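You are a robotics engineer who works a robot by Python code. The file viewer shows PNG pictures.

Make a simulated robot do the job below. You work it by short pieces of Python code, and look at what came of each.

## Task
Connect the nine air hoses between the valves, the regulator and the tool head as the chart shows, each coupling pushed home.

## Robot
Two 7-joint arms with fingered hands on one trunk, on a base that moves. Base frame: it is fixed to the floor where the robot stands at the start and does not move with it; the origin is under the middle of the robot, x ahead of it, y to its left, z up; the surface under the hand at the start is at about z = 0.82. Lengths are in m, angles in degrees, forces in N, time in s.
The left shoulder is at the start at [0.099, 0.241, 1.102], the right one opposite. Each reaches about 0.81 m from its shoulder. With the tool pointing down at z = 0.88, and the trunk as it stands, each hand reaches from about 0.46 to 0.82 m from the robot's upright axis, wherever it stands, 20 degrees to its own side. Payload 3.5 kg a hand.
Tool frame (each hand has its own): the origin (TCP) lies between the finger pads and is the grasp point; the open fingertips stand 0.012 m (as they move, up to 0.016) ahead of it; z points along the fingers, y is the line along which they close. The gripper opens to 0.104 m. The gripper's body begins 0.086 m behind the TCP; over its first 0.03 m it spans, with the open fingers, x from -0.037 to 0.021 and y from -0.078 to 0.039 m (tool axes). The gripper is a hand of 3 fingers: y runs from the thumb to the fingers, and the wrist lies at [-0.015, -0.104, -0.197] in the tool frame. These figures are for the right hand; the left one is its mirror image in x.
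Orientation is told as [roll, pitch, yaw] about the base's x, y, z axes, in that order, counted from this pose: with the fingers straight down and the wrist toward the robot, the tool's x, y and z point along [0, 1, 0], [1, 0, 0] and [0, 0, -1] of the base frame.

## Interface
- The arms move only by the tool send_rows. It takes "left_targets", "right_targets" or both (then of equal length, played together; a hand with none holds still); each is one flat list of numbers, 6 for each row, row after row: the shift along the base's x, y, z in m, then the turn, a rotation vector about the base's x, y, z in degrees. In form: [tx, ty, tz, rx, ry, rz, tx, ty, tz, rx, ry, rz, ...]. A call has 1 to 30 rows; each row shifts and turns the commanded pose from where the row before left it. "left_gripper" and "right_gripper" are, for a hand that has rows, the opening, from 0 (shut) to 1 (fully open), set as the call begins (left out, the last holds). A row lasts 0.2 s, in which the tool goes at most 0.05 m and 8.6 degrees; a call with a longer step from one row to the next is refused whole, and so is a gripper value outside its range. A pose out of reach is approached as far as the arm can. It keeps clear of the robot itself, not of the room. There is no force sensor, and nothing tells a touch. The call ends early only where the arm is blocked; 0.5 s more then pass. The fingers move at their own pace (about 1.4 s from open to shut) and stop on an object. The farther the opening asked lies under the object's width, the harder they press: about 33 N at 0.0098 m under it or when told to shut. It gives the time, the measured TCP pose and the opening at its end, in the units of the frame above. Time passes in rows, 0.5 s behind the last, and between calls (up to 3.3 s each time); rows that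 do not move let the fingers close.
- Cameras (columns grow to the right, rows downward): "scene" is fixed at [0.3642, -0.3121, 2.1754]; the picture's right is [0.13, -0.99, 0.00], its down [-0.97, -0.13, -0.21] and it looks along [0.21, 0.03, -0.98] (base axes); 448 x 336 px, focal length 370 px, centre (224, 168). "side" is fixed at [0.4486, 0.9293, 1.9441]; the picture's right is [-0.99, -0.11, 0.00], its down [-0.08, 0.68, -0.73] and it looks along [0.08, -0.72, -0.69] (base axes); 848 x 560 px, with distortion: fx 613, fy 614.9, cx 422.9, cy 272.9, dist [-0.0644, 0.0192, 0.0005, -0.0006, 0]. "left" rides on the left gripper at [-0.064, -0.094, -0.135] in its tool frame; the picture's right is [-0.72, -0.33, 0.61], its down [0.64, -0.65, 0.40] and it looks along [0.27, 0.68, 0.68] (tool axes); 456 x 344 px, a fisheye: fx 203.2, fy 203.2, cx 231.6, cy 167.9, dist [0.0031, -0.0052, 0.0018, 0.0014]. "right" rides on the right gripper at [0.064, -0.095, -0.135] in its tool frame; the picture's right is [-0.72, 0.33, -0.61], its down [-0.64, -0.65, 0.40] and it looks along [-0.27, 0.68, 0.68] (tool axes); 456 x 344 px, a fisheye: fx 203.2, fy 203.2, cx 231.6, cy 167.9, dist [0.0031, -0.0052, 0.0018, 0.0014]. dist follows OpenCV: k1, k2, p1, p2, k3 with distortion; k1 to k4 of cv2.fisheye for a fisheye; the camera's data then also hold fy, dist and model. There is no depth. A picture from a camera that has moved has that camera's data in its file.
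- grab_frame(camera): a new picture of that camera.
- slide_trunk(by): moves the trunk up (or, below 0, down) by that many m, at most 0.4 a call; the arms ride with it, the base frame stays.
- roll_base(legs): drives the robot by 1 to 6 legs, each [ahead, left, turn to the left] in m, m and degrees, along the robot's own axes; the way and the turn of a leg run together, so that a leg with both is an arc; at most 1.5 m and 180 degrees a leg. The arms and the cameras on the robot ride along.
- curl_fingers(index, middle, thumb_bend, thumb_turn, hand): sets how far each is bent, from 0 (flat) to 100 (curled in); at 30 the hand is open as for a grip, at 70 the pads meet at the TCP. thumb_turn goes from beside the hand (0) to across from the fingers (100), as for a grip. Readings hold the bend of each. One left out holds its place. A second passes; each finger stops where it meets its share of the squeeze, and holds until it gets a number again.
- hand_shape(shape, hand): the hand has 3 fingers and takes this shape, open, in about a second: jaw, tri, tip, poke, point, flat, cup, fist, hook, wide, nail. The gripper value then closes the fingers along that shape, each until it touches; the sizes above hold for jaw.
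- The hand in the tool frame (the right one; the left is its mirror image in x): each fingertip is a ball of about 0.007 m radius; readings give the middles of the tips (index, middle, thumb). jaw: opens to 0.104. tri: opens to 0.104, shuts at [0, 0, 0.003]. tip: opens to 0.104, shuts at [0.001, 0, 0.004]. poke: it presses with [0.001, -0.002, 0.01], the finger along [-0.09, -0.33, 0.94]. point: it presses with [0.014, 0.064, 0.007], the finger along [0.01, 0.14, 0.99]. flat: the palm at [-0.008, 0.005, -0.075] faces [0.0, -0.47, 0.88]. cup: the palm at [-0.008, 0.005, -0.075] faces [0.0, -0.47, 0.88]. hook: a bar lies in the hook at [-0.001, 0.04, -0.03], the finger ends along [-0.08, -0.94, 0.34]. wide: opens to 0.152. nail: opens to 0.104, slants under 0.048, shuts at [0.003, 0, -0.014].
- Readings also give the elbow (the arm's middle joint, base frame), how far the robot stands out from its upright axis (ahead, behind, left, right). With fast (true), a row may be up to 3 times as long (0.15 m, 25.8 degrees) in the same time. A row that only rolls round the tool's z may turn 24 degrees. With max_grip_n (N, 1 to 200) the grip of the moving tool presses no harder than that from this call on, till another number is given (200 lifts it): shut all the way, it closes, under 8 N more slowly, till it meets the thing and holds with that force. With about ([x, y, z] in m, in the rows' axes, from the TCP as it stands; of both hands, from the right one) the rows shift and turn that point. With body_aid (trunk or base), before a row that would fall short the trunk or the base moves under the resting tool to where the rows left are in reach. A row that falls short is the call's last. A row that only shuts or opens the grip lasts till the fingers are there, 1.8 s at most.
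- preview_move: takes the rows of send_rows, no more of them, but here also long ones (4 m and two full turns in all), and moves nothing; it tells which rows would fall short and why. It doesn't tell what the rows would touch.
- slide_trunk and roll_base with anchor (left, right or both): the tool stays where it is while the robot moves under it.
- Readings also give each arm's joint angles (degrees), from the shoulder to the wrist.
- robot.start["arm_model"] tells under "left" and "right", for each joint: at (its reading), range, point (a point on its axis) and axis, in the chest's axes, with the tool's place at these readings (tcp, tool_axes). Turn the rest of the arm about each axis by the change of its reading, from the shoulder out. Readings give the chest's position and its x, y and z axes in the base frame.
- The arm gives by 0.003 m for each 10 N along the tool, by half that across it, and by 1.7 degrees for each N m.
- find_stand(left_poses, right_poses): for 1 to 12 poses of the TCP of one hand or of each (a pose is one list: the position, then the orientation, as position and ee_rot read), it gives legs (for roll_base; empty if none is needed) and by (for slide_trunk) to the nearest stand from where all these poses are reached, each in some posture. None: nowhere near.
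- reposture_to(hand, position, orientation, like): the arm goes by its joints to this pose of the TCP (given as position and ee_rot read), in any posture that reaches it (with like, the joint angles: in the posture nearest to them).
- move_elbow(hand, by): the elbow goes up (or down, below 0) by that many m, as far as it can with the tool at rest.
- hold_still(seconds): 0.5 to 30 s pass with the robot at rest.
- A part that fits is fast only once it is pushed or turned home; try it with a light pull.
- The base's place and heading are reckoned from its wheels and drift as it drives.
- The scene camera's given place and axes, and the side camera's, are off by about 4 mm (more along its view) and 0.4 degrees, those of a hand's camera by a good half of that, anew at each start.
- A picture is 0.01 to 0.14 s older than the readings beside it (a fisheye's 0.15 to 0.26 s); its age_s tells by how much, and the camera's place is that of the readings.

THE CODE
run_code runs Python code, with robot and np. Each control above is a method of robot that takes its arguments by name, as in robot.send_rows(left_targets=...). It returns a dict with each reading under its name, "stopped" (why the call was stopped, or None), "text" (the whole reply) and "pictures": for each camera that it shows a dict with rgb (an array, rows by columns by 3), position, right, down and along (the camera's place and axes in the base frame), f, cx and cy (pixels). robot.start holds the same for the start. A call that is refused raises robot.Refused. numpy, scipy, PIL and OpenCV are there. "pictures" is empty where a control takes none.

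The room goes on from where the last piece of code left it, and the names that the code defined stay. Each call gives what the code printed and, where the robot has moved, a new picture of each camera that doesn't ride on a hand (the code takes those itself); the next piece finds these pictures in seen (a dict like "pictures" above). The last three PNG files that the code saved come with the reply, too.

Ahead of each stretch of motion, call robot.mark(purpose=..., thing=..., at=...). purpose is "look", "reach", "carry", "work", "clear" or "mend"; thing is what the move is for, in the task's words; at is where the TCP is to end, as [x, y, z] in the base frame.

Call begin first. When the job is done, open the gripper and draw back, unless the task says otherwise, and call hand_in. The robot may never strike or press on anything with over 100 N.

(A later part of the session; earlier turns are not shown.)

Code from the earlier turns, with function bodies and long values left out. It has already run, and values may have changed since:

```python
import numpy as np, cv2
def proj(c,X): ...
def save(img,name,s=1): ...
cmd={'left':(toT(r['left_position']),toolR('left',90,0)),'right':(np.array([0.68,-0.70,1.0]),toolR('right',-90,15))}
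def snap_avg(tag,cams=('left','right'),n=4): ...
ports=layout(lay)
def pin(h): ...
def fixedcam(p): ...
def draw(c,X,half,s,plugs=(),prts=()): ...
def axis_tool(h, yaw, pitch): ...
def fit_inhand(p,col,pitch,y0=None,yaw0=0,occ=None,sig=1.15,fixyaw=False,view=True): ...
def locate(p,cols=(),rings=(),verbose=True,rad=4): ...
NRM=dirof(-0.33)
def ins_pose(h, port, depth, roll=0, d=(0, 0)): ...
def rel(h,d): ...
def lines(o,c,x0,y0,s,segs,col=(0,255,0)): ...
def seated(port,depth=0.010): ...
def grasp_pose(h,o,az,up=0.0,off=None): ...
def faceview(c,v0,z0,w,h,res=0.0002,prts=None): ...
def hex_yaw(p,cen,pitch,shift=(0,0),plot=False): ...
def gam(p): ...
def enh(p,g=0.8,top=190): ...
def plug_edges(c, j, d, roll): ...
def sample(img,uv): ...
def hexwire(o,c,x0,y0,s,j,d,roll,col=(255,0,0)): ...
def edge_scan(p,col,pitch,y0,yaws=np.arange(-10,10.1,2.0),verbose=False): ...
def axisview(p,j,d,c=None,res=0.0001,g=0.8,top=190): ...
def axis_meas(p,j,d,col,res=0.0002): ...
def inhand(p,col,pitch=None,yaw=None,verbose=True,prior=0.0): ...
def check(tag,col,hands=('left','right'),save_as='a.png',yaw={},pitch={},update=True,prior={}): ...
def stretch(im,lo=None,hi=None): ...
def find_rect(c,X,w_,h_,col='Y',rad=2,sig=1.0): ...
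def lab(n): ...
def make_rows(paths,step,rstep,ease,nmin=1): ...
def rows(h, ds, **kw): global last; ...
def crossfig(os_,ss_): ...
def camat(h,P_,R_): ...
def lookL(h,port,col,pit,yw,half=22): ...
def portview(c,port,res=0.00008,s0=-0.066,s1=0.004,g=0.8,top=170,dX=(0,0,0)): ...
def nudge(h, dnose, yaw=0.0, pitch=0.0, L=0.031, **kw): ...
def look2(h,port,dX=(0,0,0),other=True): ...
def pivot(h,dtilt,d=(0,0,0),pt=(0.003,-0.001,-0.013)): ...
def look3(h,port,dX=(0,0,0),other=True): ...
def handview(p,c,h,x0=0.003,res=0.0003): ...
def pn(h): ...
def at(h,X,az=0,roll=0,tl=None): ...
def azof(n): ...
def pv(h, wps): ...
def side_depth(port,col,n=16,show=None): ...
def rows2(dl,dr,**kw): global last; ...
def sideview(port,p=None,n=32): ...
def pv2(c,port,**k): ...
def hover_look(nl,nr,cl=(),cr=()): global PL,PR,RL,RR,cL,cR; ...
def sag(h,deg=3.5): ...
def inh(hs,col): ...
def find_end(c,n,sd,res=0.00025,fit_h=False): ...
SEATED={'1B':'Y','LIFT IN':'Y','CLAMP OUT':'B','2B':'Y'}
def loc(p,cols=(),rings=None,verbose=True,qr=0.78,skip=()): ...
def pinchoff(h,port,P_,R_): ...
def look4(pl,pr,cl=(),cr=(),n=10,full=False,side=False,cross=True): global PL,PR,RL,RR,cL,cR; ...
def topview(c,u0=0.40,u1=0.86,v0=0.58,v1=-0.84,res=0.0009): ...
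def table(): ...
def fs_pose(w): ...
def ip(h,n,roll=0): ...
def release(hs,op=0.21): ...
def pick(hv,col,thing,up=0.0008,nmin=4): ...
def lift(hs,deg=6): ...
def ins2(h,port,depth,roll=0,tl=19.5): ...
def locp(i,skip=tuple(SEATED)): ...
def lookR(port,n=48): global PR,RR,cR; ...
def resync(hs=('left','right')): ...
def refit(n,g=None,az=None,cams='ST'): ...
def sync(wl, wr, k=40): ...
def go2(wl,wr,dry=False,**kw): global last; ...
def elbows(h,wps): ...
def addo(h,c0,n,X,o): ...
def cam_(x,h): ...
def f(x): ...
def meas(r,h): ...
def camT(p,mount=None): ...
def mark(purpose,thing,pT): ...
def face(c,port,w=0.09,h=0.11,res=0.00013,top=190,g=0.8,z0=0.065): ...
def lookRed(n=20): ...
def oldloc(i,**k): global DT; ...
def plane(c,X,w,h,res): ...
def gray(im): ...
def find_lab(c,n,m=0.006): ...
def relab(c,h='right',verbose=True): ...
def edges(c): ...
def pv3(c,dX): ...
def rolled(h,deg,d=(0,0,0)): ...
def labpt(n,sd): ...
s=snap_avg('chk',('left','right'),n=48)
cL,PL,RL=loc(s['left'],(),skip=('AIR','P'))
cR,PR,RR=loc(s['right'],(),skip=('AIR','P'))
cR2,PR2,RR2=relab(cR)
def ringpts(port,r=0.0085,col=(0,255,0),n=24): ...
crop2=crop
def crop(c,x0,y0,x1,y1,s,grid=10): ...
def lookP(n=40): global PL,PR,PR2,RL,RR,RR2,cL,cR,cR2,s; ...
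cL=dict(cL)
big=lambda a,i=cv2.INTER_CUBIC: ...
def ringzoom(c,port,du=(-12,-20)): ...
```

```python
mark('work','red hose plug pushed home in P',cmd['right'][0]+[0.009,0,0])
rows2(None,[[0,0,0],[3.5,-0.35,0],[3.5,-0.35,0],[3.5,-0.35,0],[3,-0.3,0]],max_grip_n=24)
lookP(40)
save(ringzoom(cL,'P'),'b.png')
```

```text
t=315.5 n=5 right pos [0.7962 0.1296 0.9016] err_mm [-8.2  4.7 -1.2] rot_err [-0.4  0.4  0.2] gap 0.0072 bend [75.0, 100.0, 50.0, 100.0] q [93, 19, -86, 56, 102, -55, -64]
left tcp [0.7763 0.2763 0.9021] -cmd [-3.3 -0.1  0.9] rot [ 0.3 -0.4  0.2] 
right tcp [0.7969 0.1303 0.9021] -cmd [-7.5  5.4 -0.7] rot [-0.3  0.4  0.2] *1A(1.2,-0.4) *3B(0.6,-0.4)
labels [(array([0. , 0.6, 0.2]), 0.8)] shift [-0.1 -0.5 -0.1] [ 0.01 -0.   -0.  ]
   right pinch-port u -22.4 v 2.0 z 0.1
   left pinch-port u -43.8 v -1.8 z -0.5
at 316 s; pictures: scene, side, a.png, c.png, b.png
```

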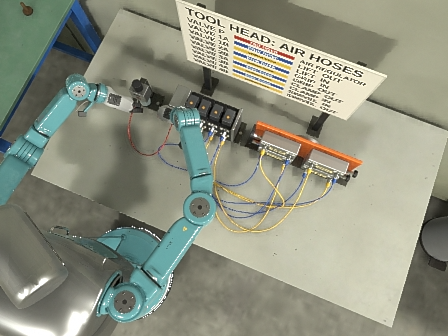

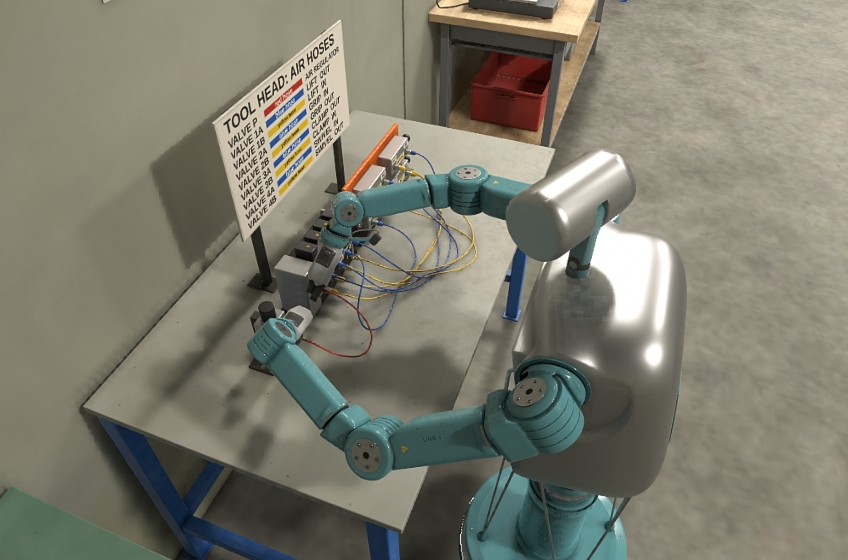

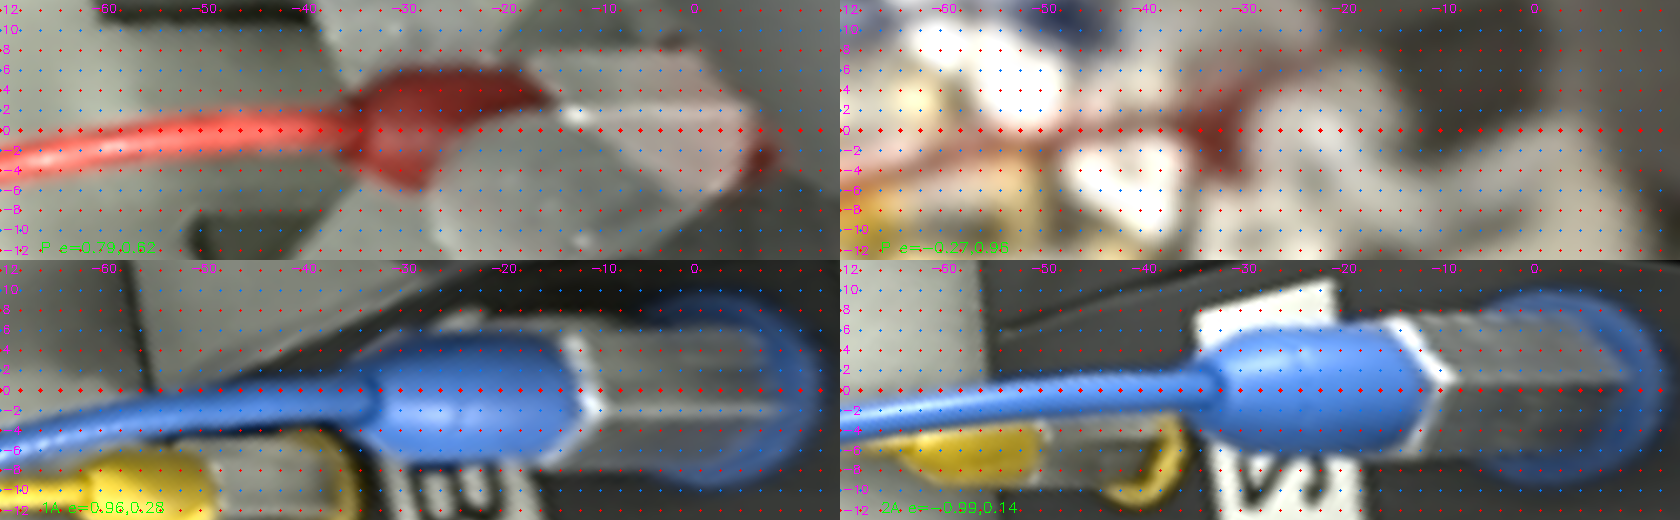

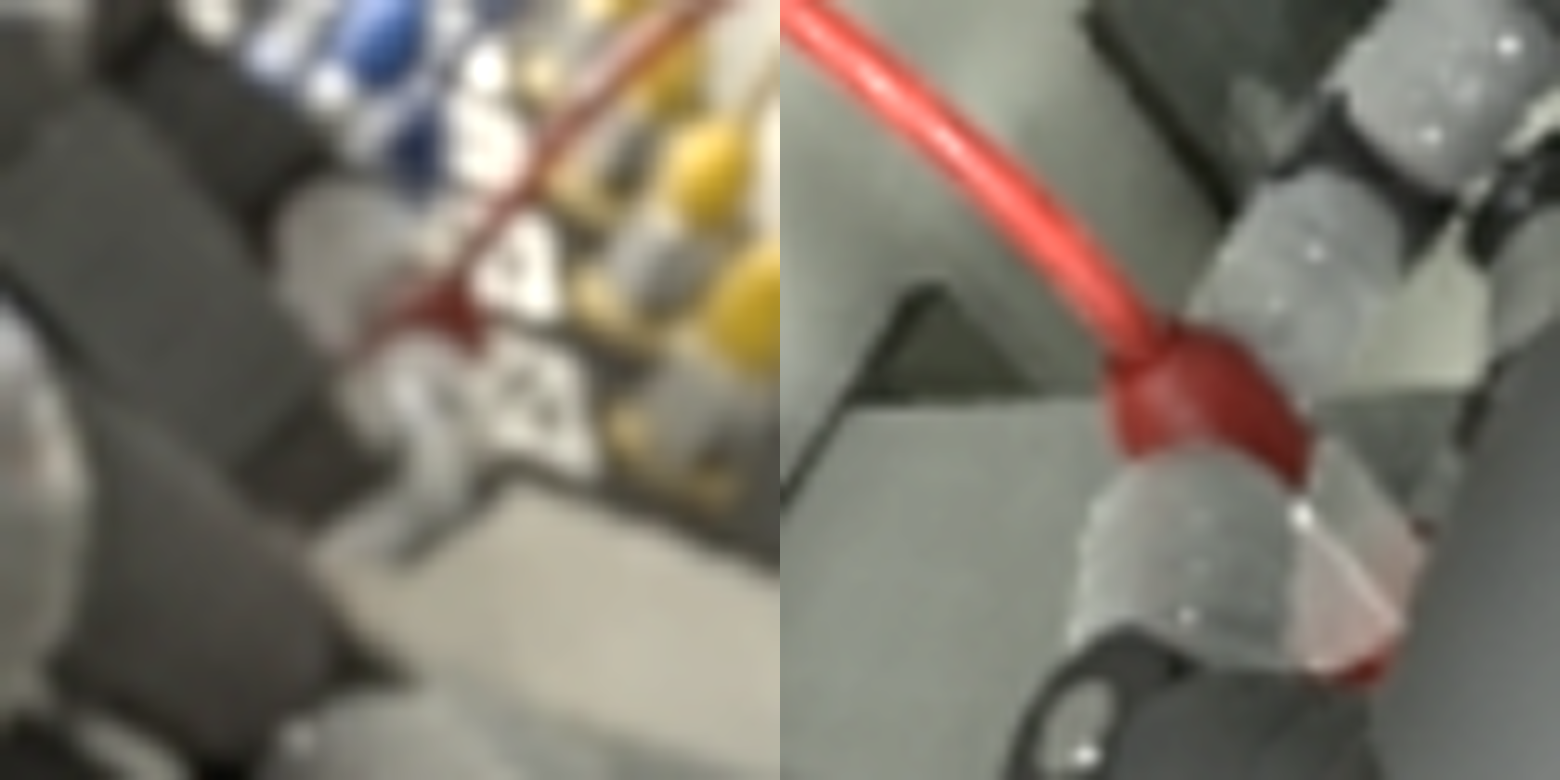

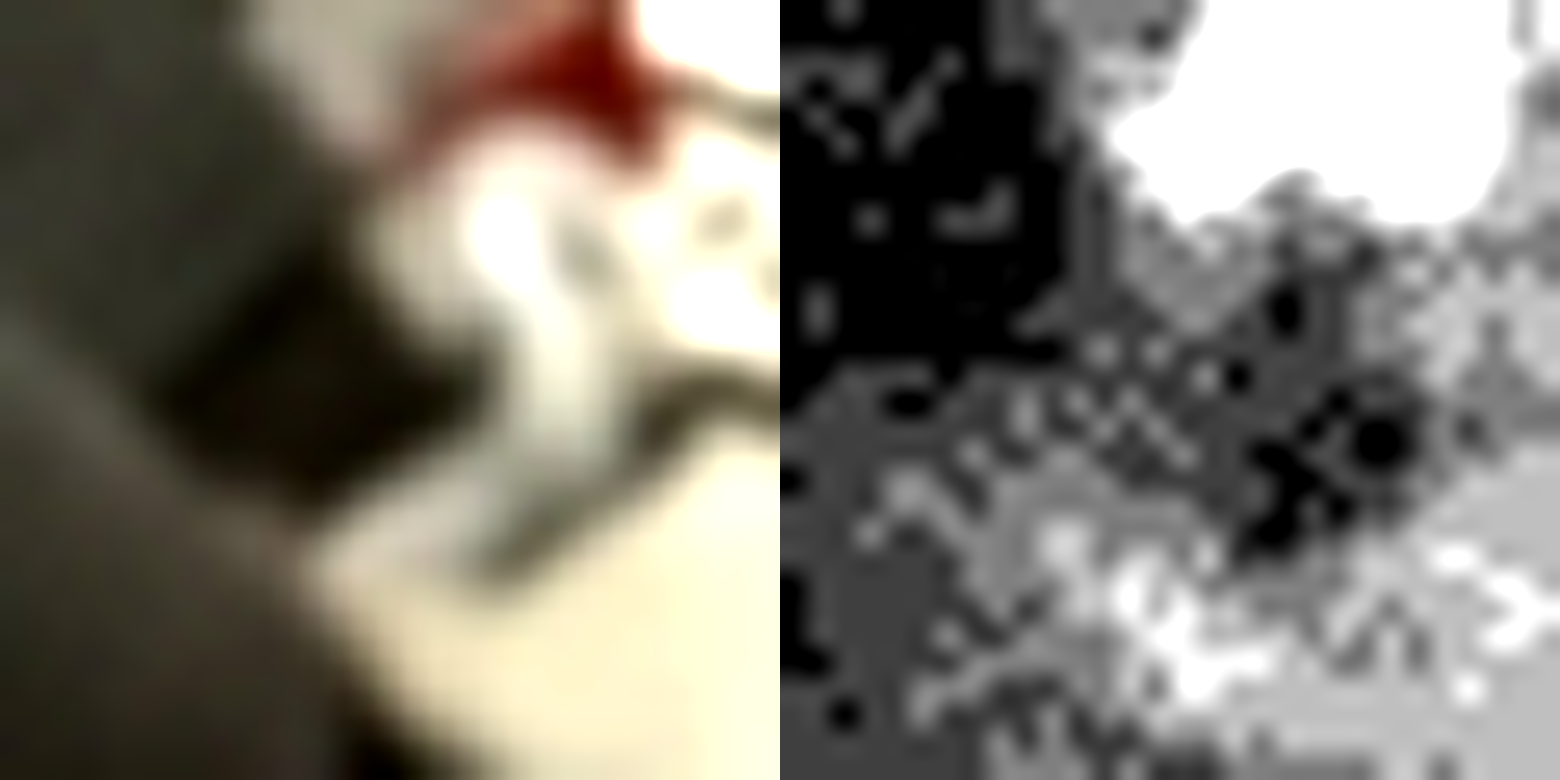

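```python
mark('work','light pull on the red hose plug in P',cmd['right'][0]+[-0.008,0,0])
rows2(None,[[-6,1,0],[-6,0.8,0]],max_grip_n=12)
lookP(30)
save(np.vstack([np.hstack([pv2(cL,'AIR',top=150),pv2(cR2,'AIR',top=130)]),np.hstack([edges(cL)])[:, :1680]]) if edges(cL).shape[1]>=1680 else np.hstack([pv2(cL,'AIR',top=150),pv2(cR2,'AIR',top=130)]),'c.png')
```

```text
t=316.4 n=2 right pos [0.7925 0.1269 0.9017] err_mm [ 0.1  0.2 -1.1] rot_err [-0.3  0.1 -0.4] gap 0.0058 bend [75.0, 100.0, 50.0, 100.0] q [93, 21, -86, 60, 101, -54, -62]
left tcp [0.779  0.2768 0.8993] -cmd [-0.6  0.4 -1.9] rot [ 0.3 -0.2  0.2] 
right tcp [0.7926 0.1266 0.9013] -cmd [ 0.2 -0.2 -1.5] rot [-0.4  0.1 -0.3] 
labels [(array([ 0. , -0.8, -3.3]), 0.88)] shift [1.5 0.6 2.2] [-0.04  0.    0.03]
   right pinch-port u -25.1 v -0.4 z 1.6
   left pinch-port u -41.0 v -1.3 z -3.2
at 316 s; pictures: scene, side, a.png, b.png, c.png
```

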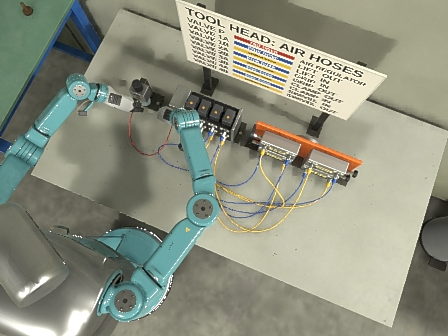

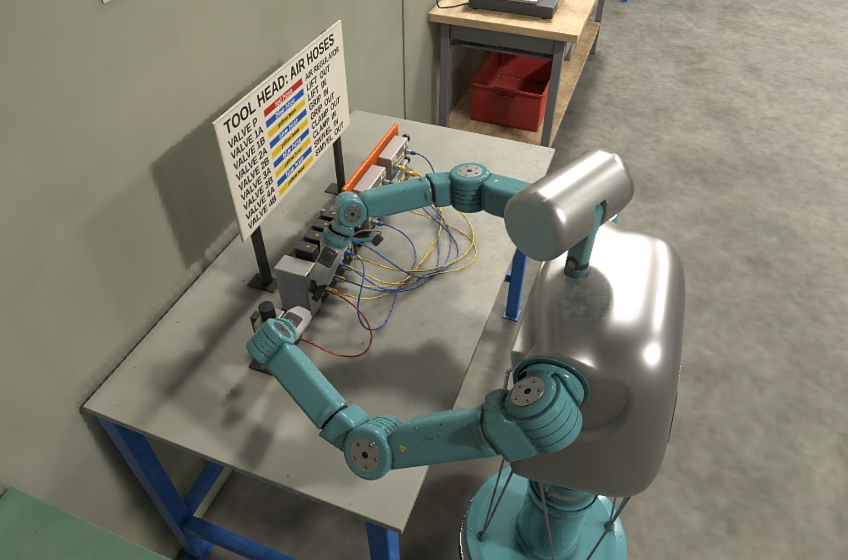

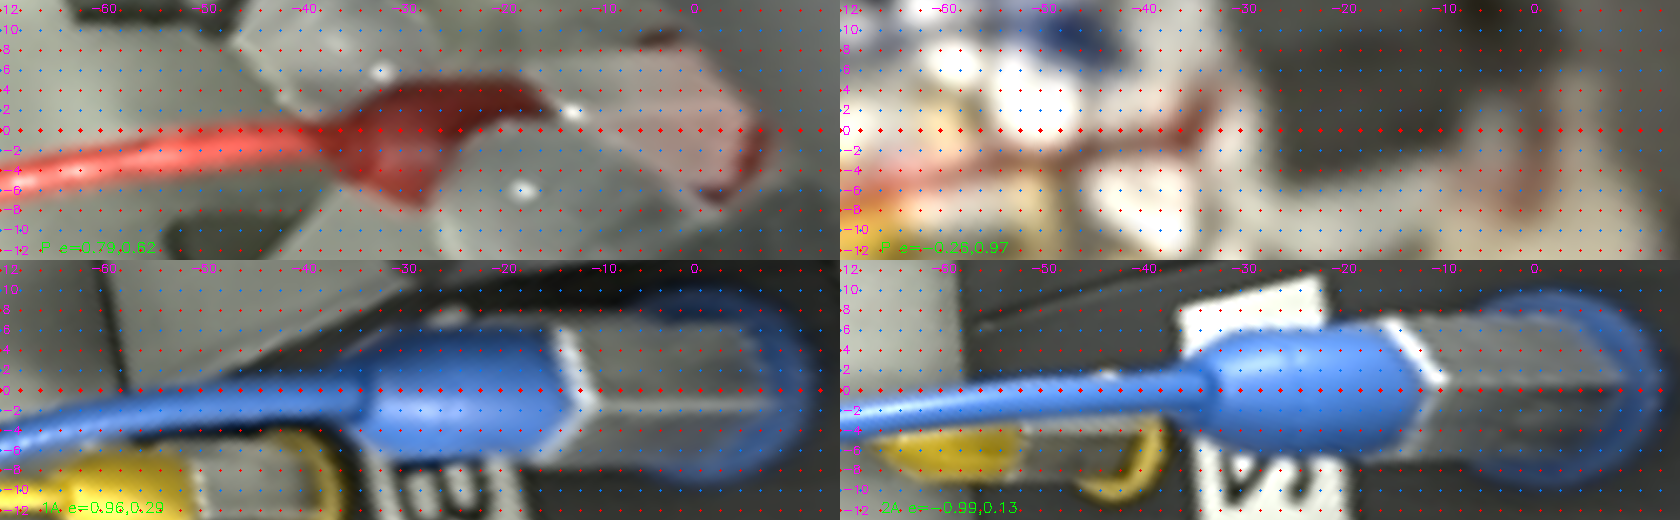

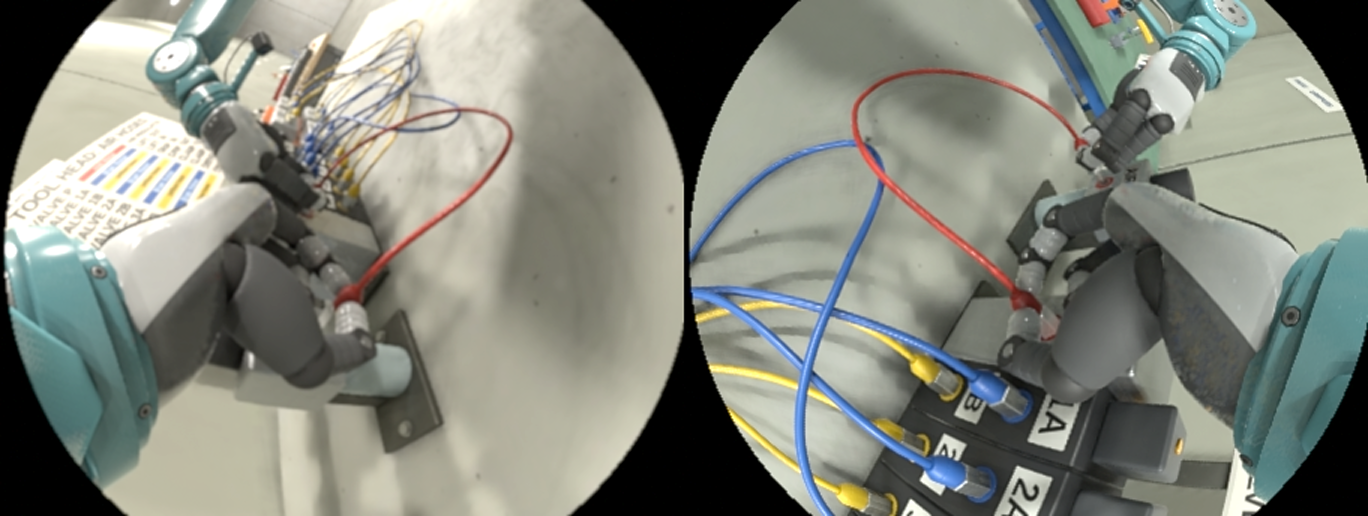

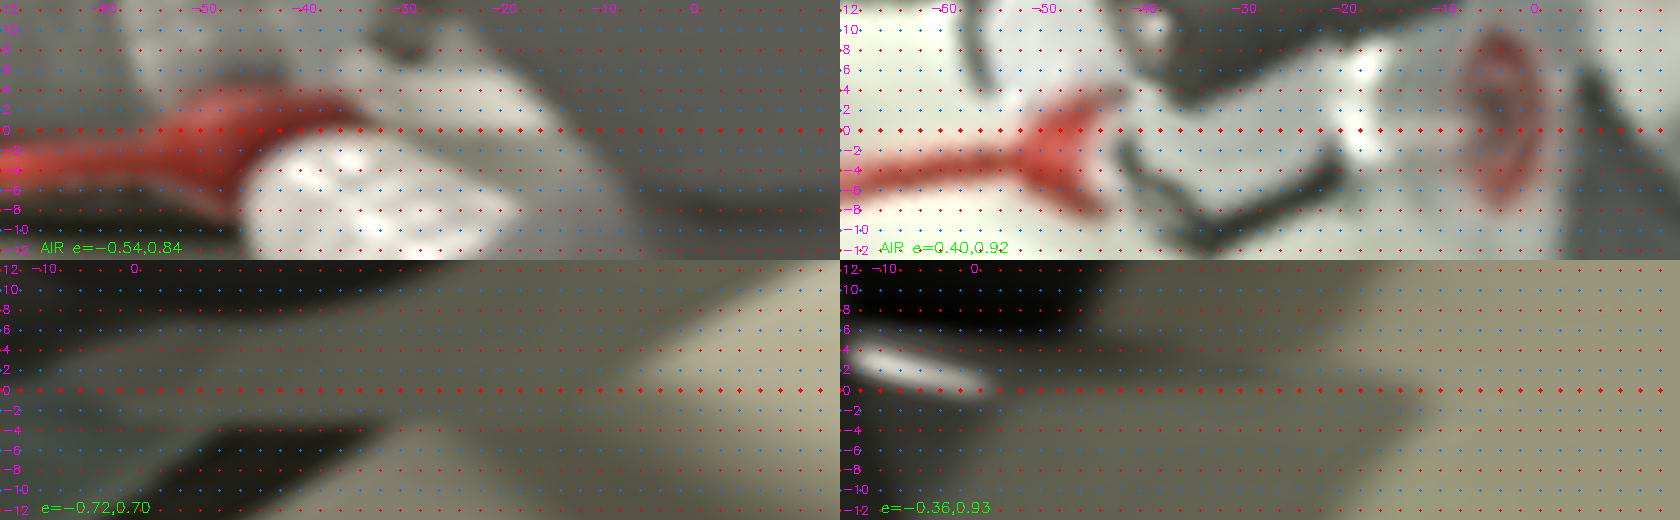

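```python
mark('clear','red hose plug home in P',cmd['right'][0]+[0.0025,0,0.007])
rows2(None,[[2.5,0.8,0],[0,0,0],[0,0,7]],max_grip_n=200,right_gripper=0.19)
SEATED['P']='R'
def lookA(n=40):
    global cL,PL,RL,cR,PR,RR,cR2,PR2,RR2,s
    s=snap_avg('chk',('left','right'),n=n)
    cL,PL,RL=loc(s['left'],(),skip=('AIR','P')); cR,PR,RR=loc(s['right'],(),skip=('AIR','P'))
    cR2,PR2,RR2=relab(cR); pinchoff('left','AIR',PL,RL)
    save(np.vstack([np.hstack([pv2(cL,'AIR',top=150),pv2(cR2,'AIR',top=150)]),edges(cL),np.hstack([pv2(cR2,'P',top=140),pv2(cR2,'1A')])]),'a.png')
    save(np.hstack([crop2(cL,ports['AIR']-0.03*NRM,hw=39,sc=10,top=150),crop2(cR2,ports['AIR']-0.02*NRM,top=150,sc=13)]),'c.png')
    save(np.hstack([enh(s['left'])['rgb'],enh(s['right'])['rgb']]),'b.png',1.5)
lookA()
```

```text
t=317.5 n=3 right pos [0.7933 0.13   0.9084] err_mm [-1.6  2.5 -1.4] rot_err [-0.3  0.1 -0.3] gap 0.02 bend [72.0, 96.0, 50.0, 100.0] q [93, 21, -86, 60, 101, -55, -62]
left tcp [0.7789 0.2765 0.8996] -cmd [-0.7  0.1 -1.6] rot [ 0.3 -0.2  0.2] 
right tcp [0.7953 0.1308 0.9081] -cmd [ 0.4  3.3 -1.7] rot [-0.3  0.1 -0.2] *1A(1.9,-0.3) *3B(1.0,-0.0)
labels [(array([ 0. ,  0.1, -0.4]), 0.88)] shift [ 0.2 -0.2  0.3] [-0.  0.  0.]
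   left pinch-port u -41.2 v -1.6 z -3.0
at 318 s; pictures: scene, side, a.png, c.png, b.png
```

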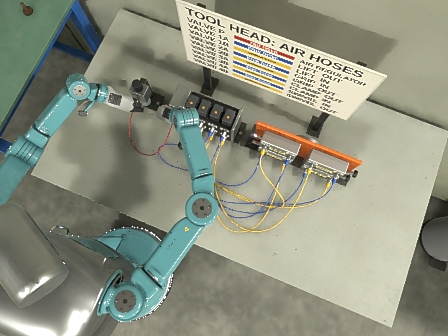

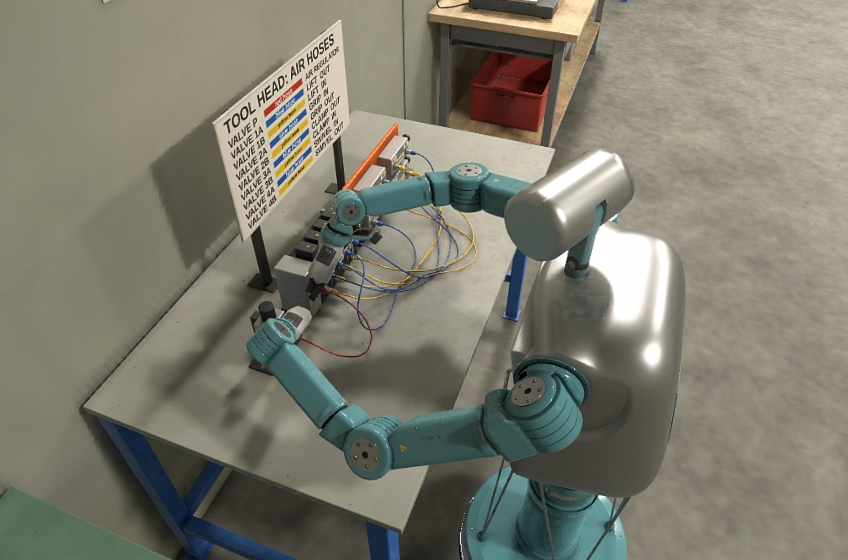

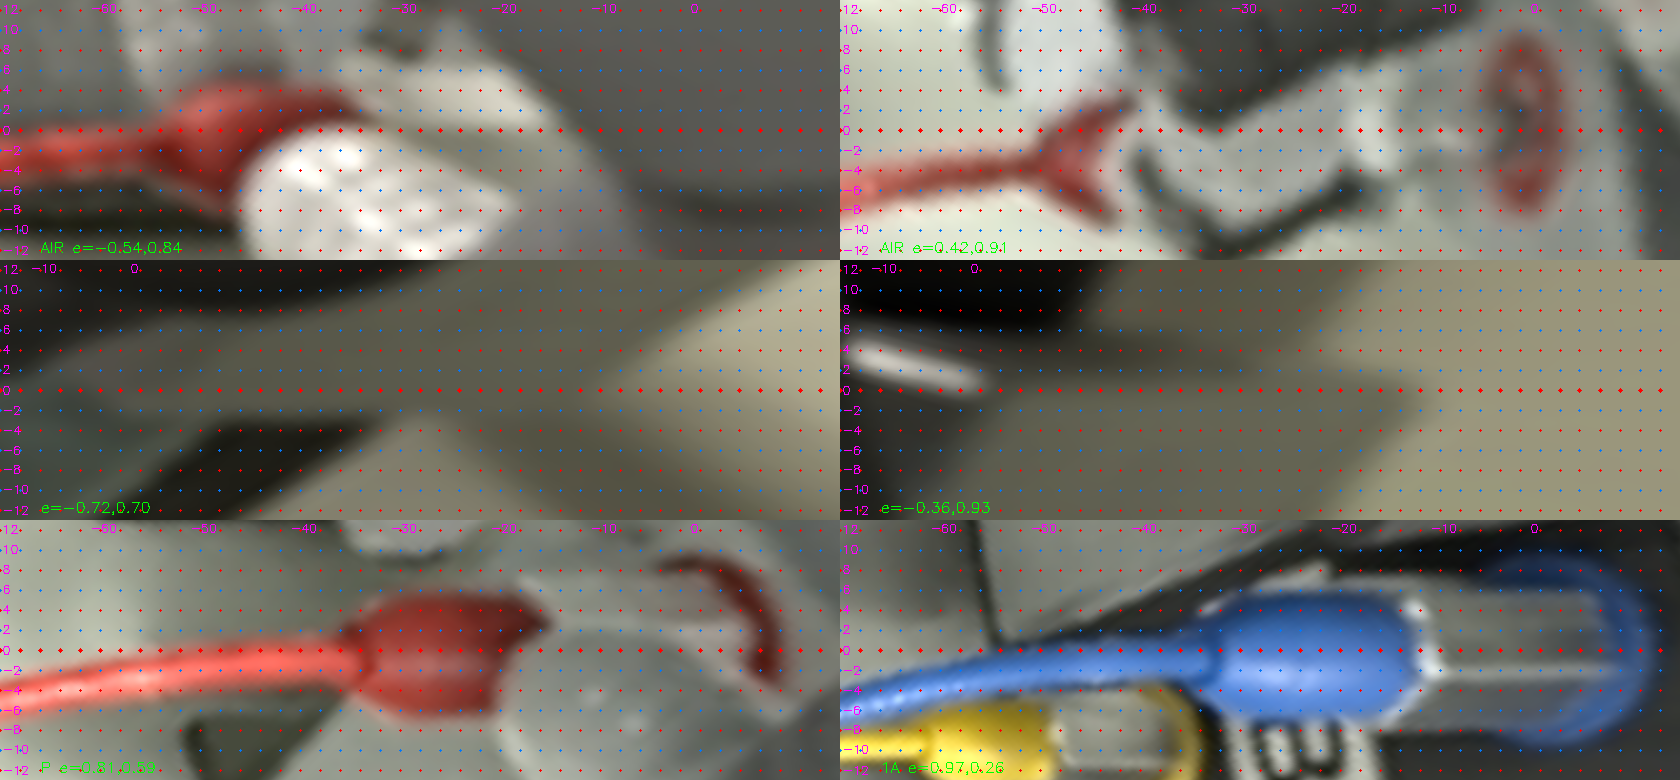

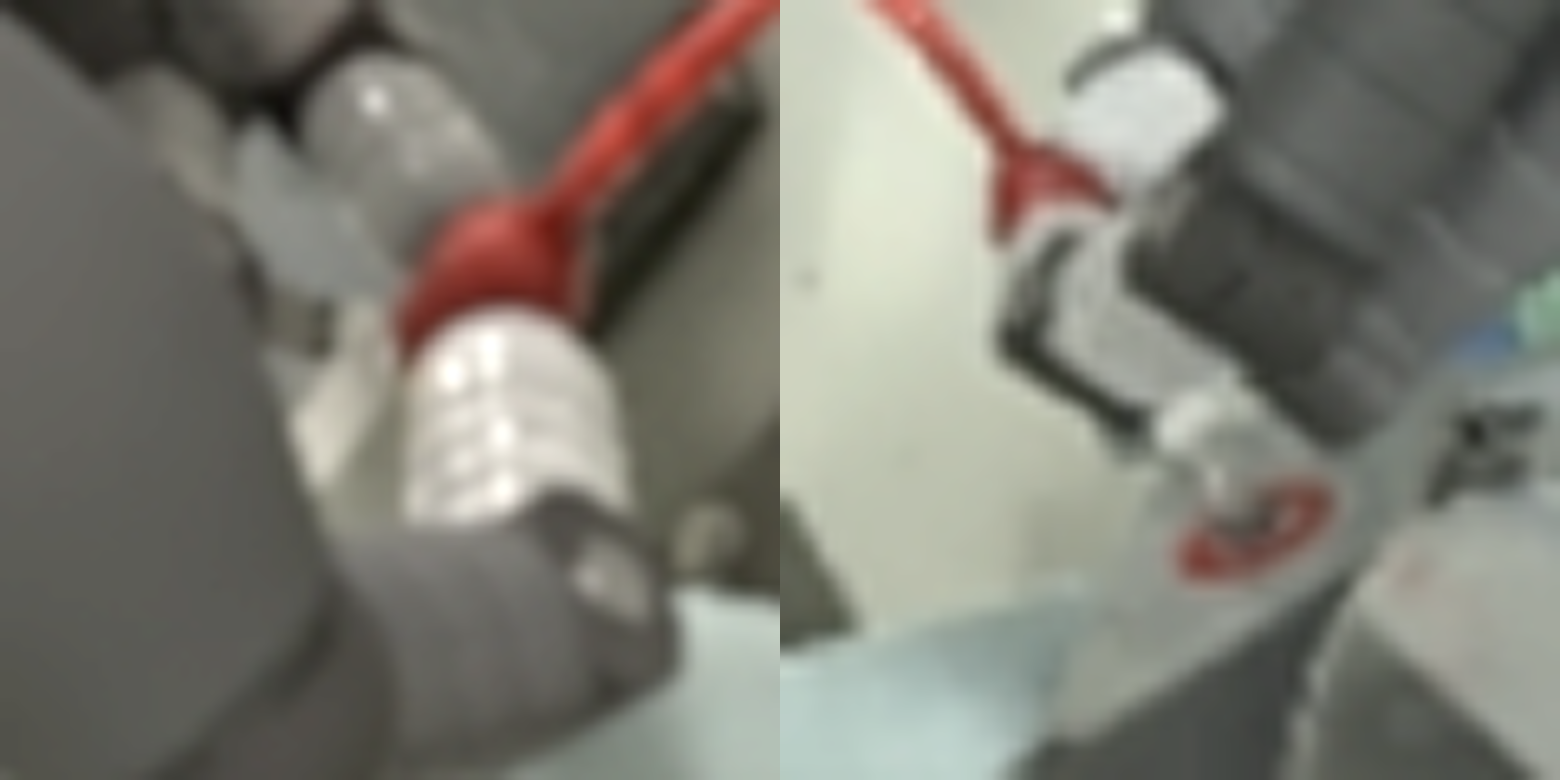

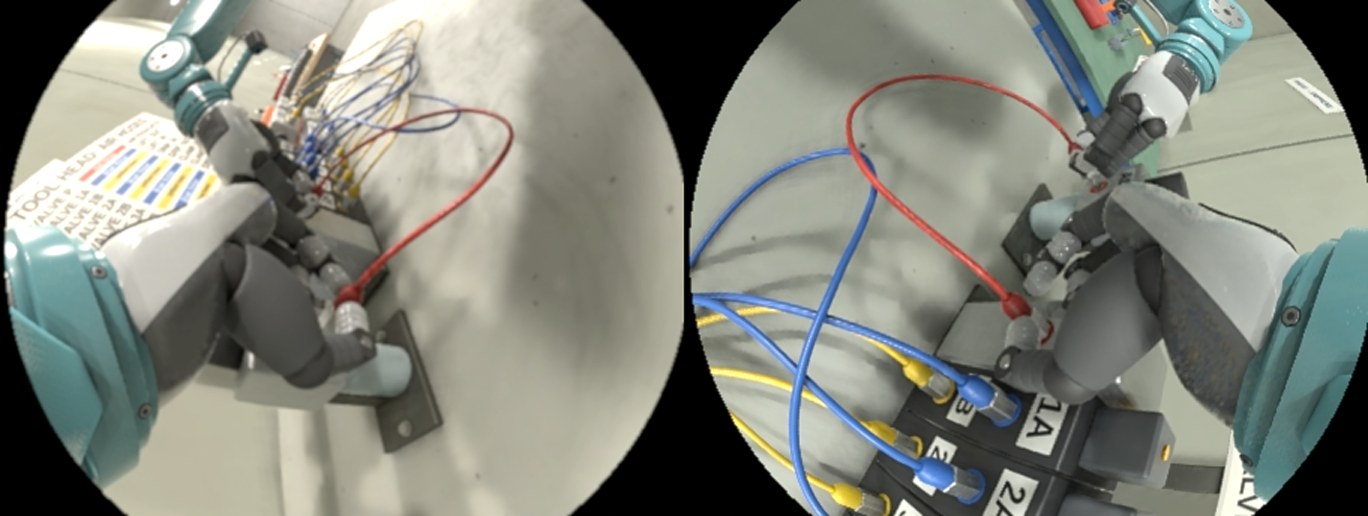

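```python
mark('carry','red hose plug to AIR',cmd['left'][0]+[0.001,0.0008,0.0014])
rows2([[1.0,0.8,1.4]],None,max_grip_n=12)
lookA(50)
```

```text
t=318.3 n=1 left pos [0.7791 0.2764 0.9033] err_mm [-1.5 -0.7  0.7] rot_err [ 0.2 -0.2  0.1] gap 0.007 bend [75.0, 100.0, 50.0, 100.0] q [65, 15, -34, 66, 74, -71, -71]
left tcp [0.7793 0.2768 0.9017] -cmd [-1.3 -0.4 -0.9] rot [ 0.2 -0.2  0.2] 
right tcp [0.7951 0.1298 0.9077] -cmd [ 0.2  2.2 -2.1] rot [-0.3  0.1 -0.2] *3B(1.9,0.2)
labels [(array([ 0. , -0.3, -1.4]), 0.9)] shift [0.6 0.3 0.9] [-0.02  0.    0.01]
   left pinch-port u -40.8 v -1.3 z -0.9
at 318 s; pictures: scene, side, a.png, c.png, b.png
```

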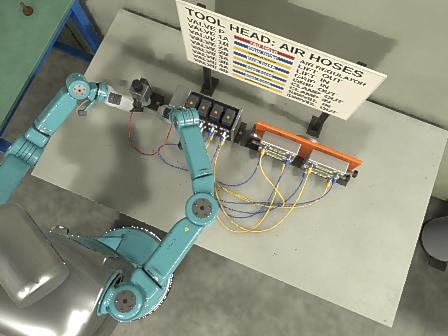

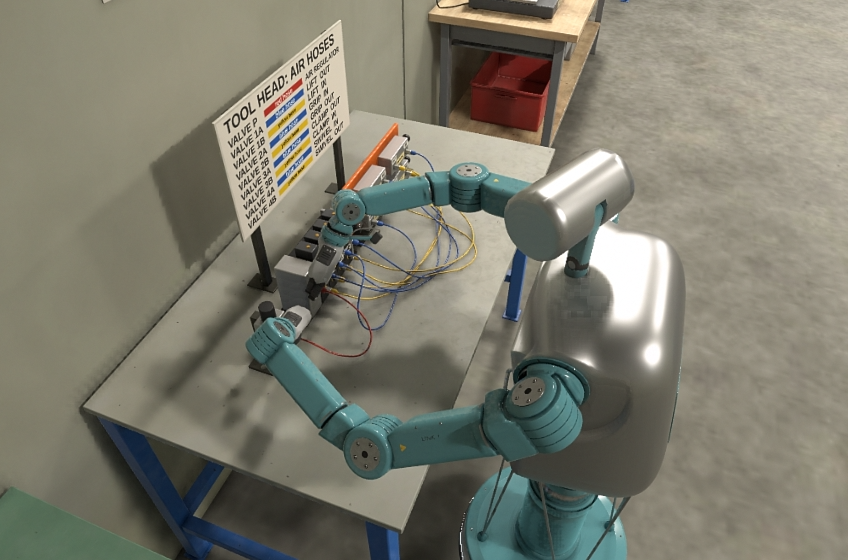

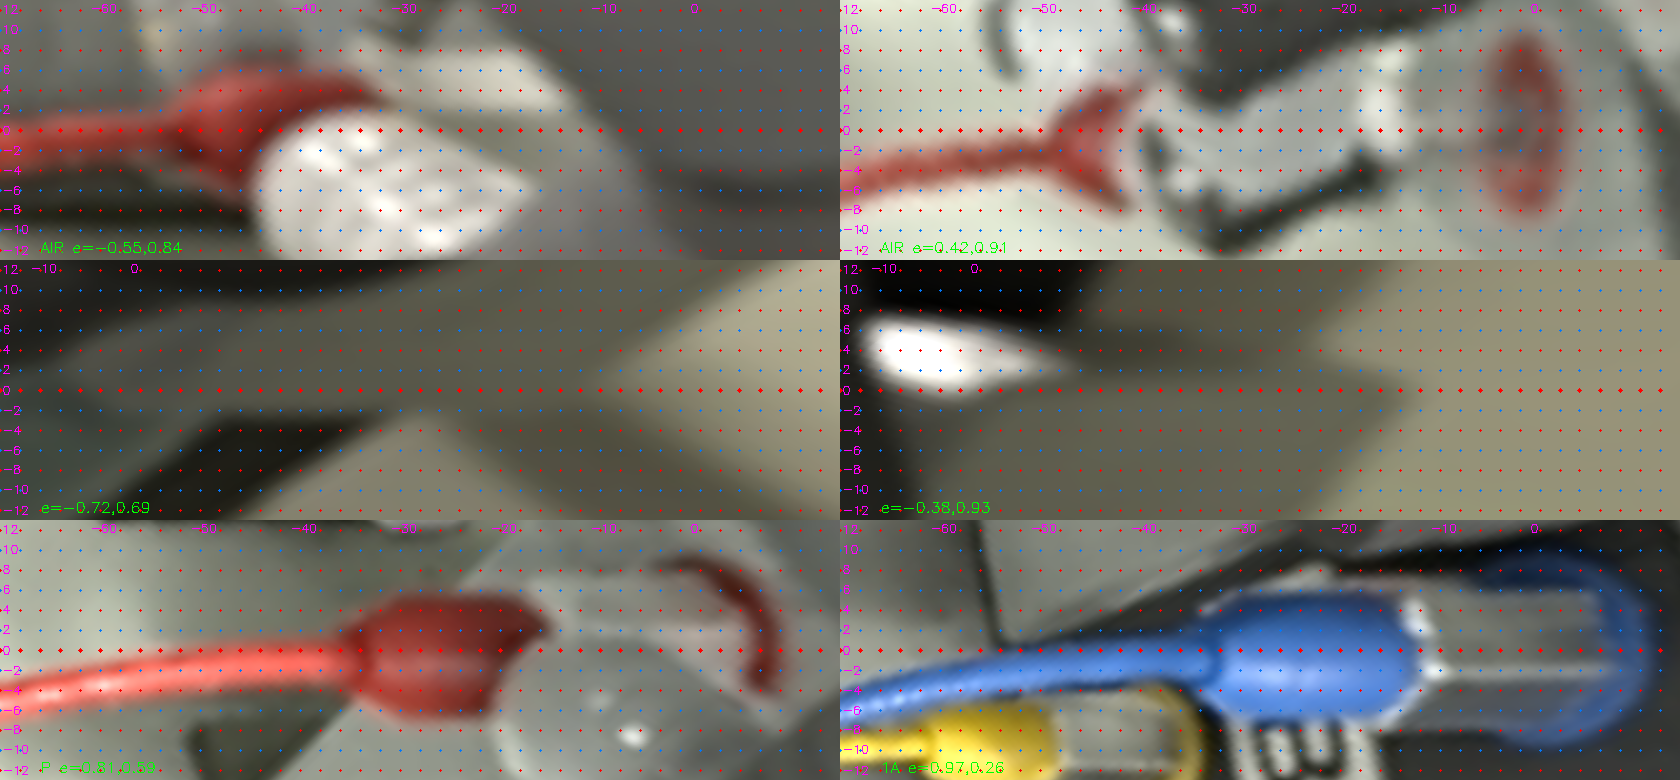

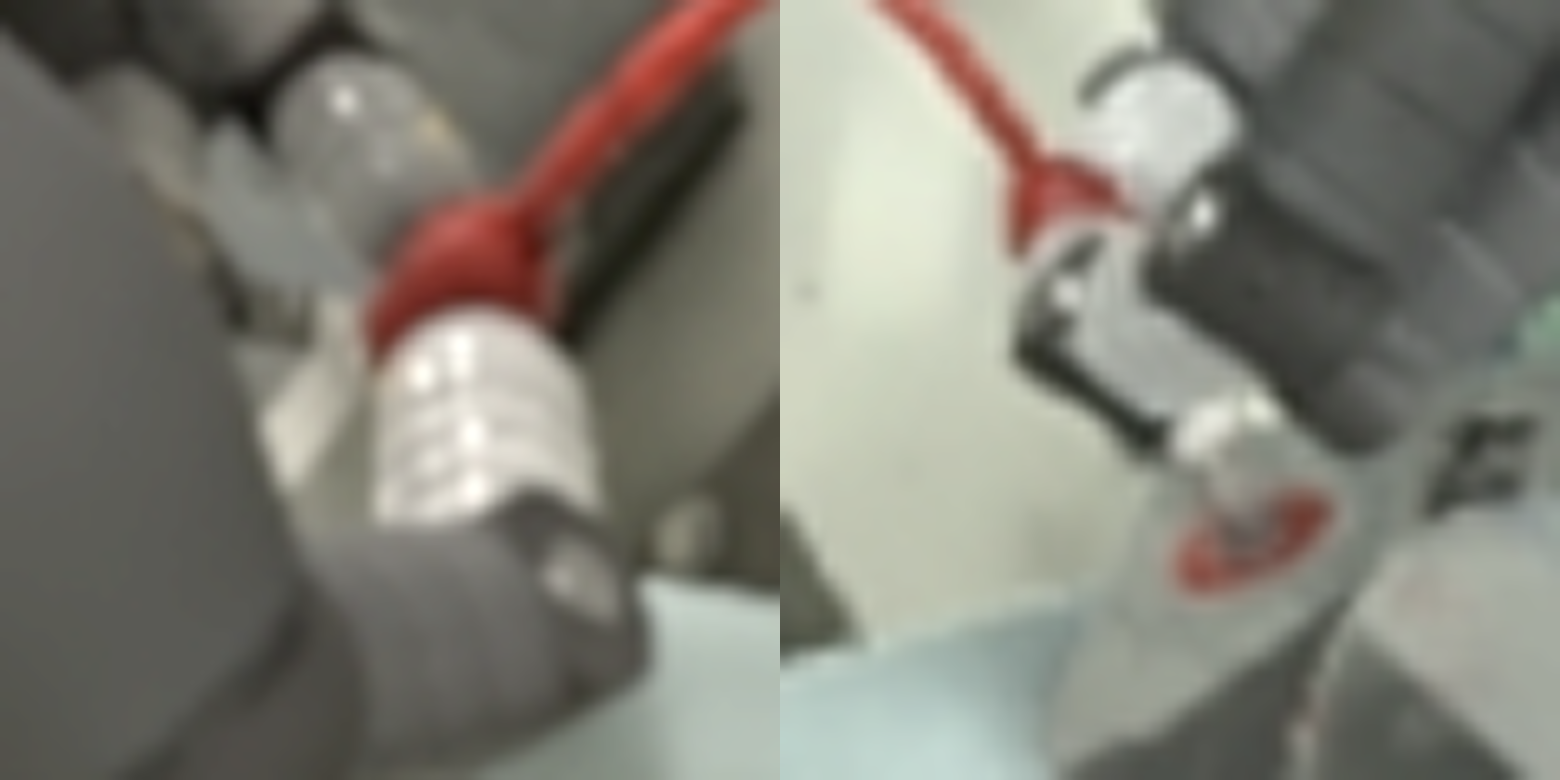

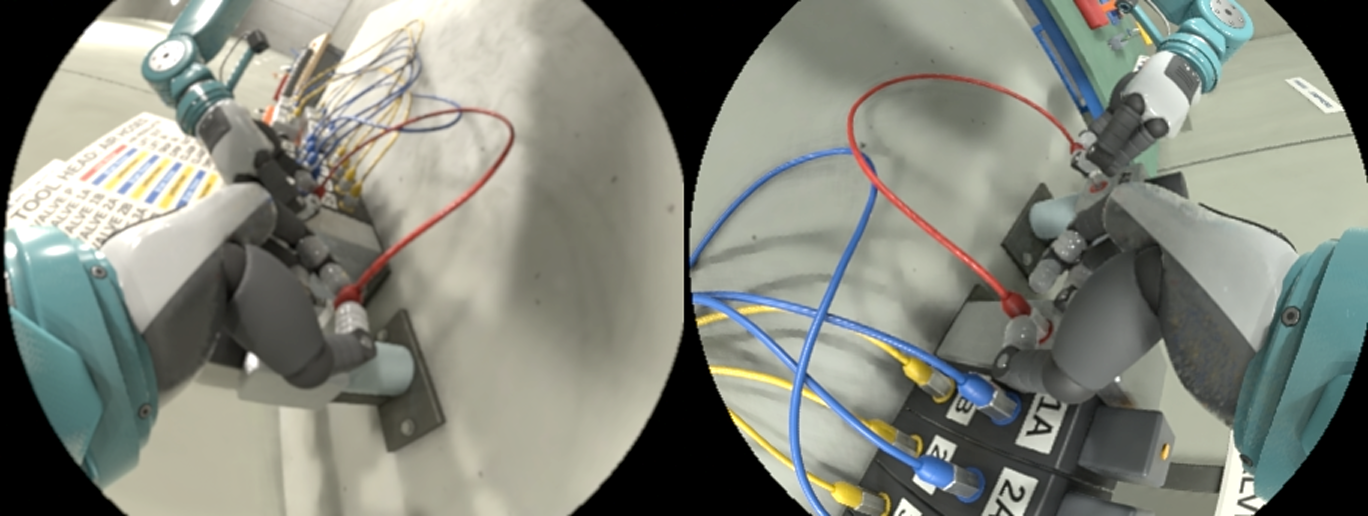

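```python
mark('work','red hose plug into AIR',cmd['left'][0]+[0.0073,0.0009,0])
rows2([[2.3,0.9,0],[2.5,0,0],[2.5,0,0]],None,max_grip_n=12)
lookA(40)
```

```text
t=319.3 n=3 left pos [0.7868 0.2767 0.9032] err_mm [-1.1 -1.4  0.6] rot_err [ 0.2 -0.2  0. ] gap 0.0071 bend [75.0, 100.0, 50.0, 100.0] q [66, 14, -34, 63, 74, -71, -72]
left tcp [0.7855 0.2763 0.9023] -cmd [-2.4 -1.8 -0.3] rot [ 0.3 -0.3  0. ] 
right tcp [0.7946 0.1297 0.908 ] -cmd [-0.3  2.2 -1.8] rot [-0.3  0.  -0.2] *3B(1.8,0.2)
labels [(array([ 0. , -0.2, -1.3]), 0.9)] shift [0.6 0.2 0.8] [-0.01  0.    0.01]
   left pinch-port u -34.6 v -1.7 z -0.2
at 319 s; pictures: scene, side, a.png, c.png, b.png
```

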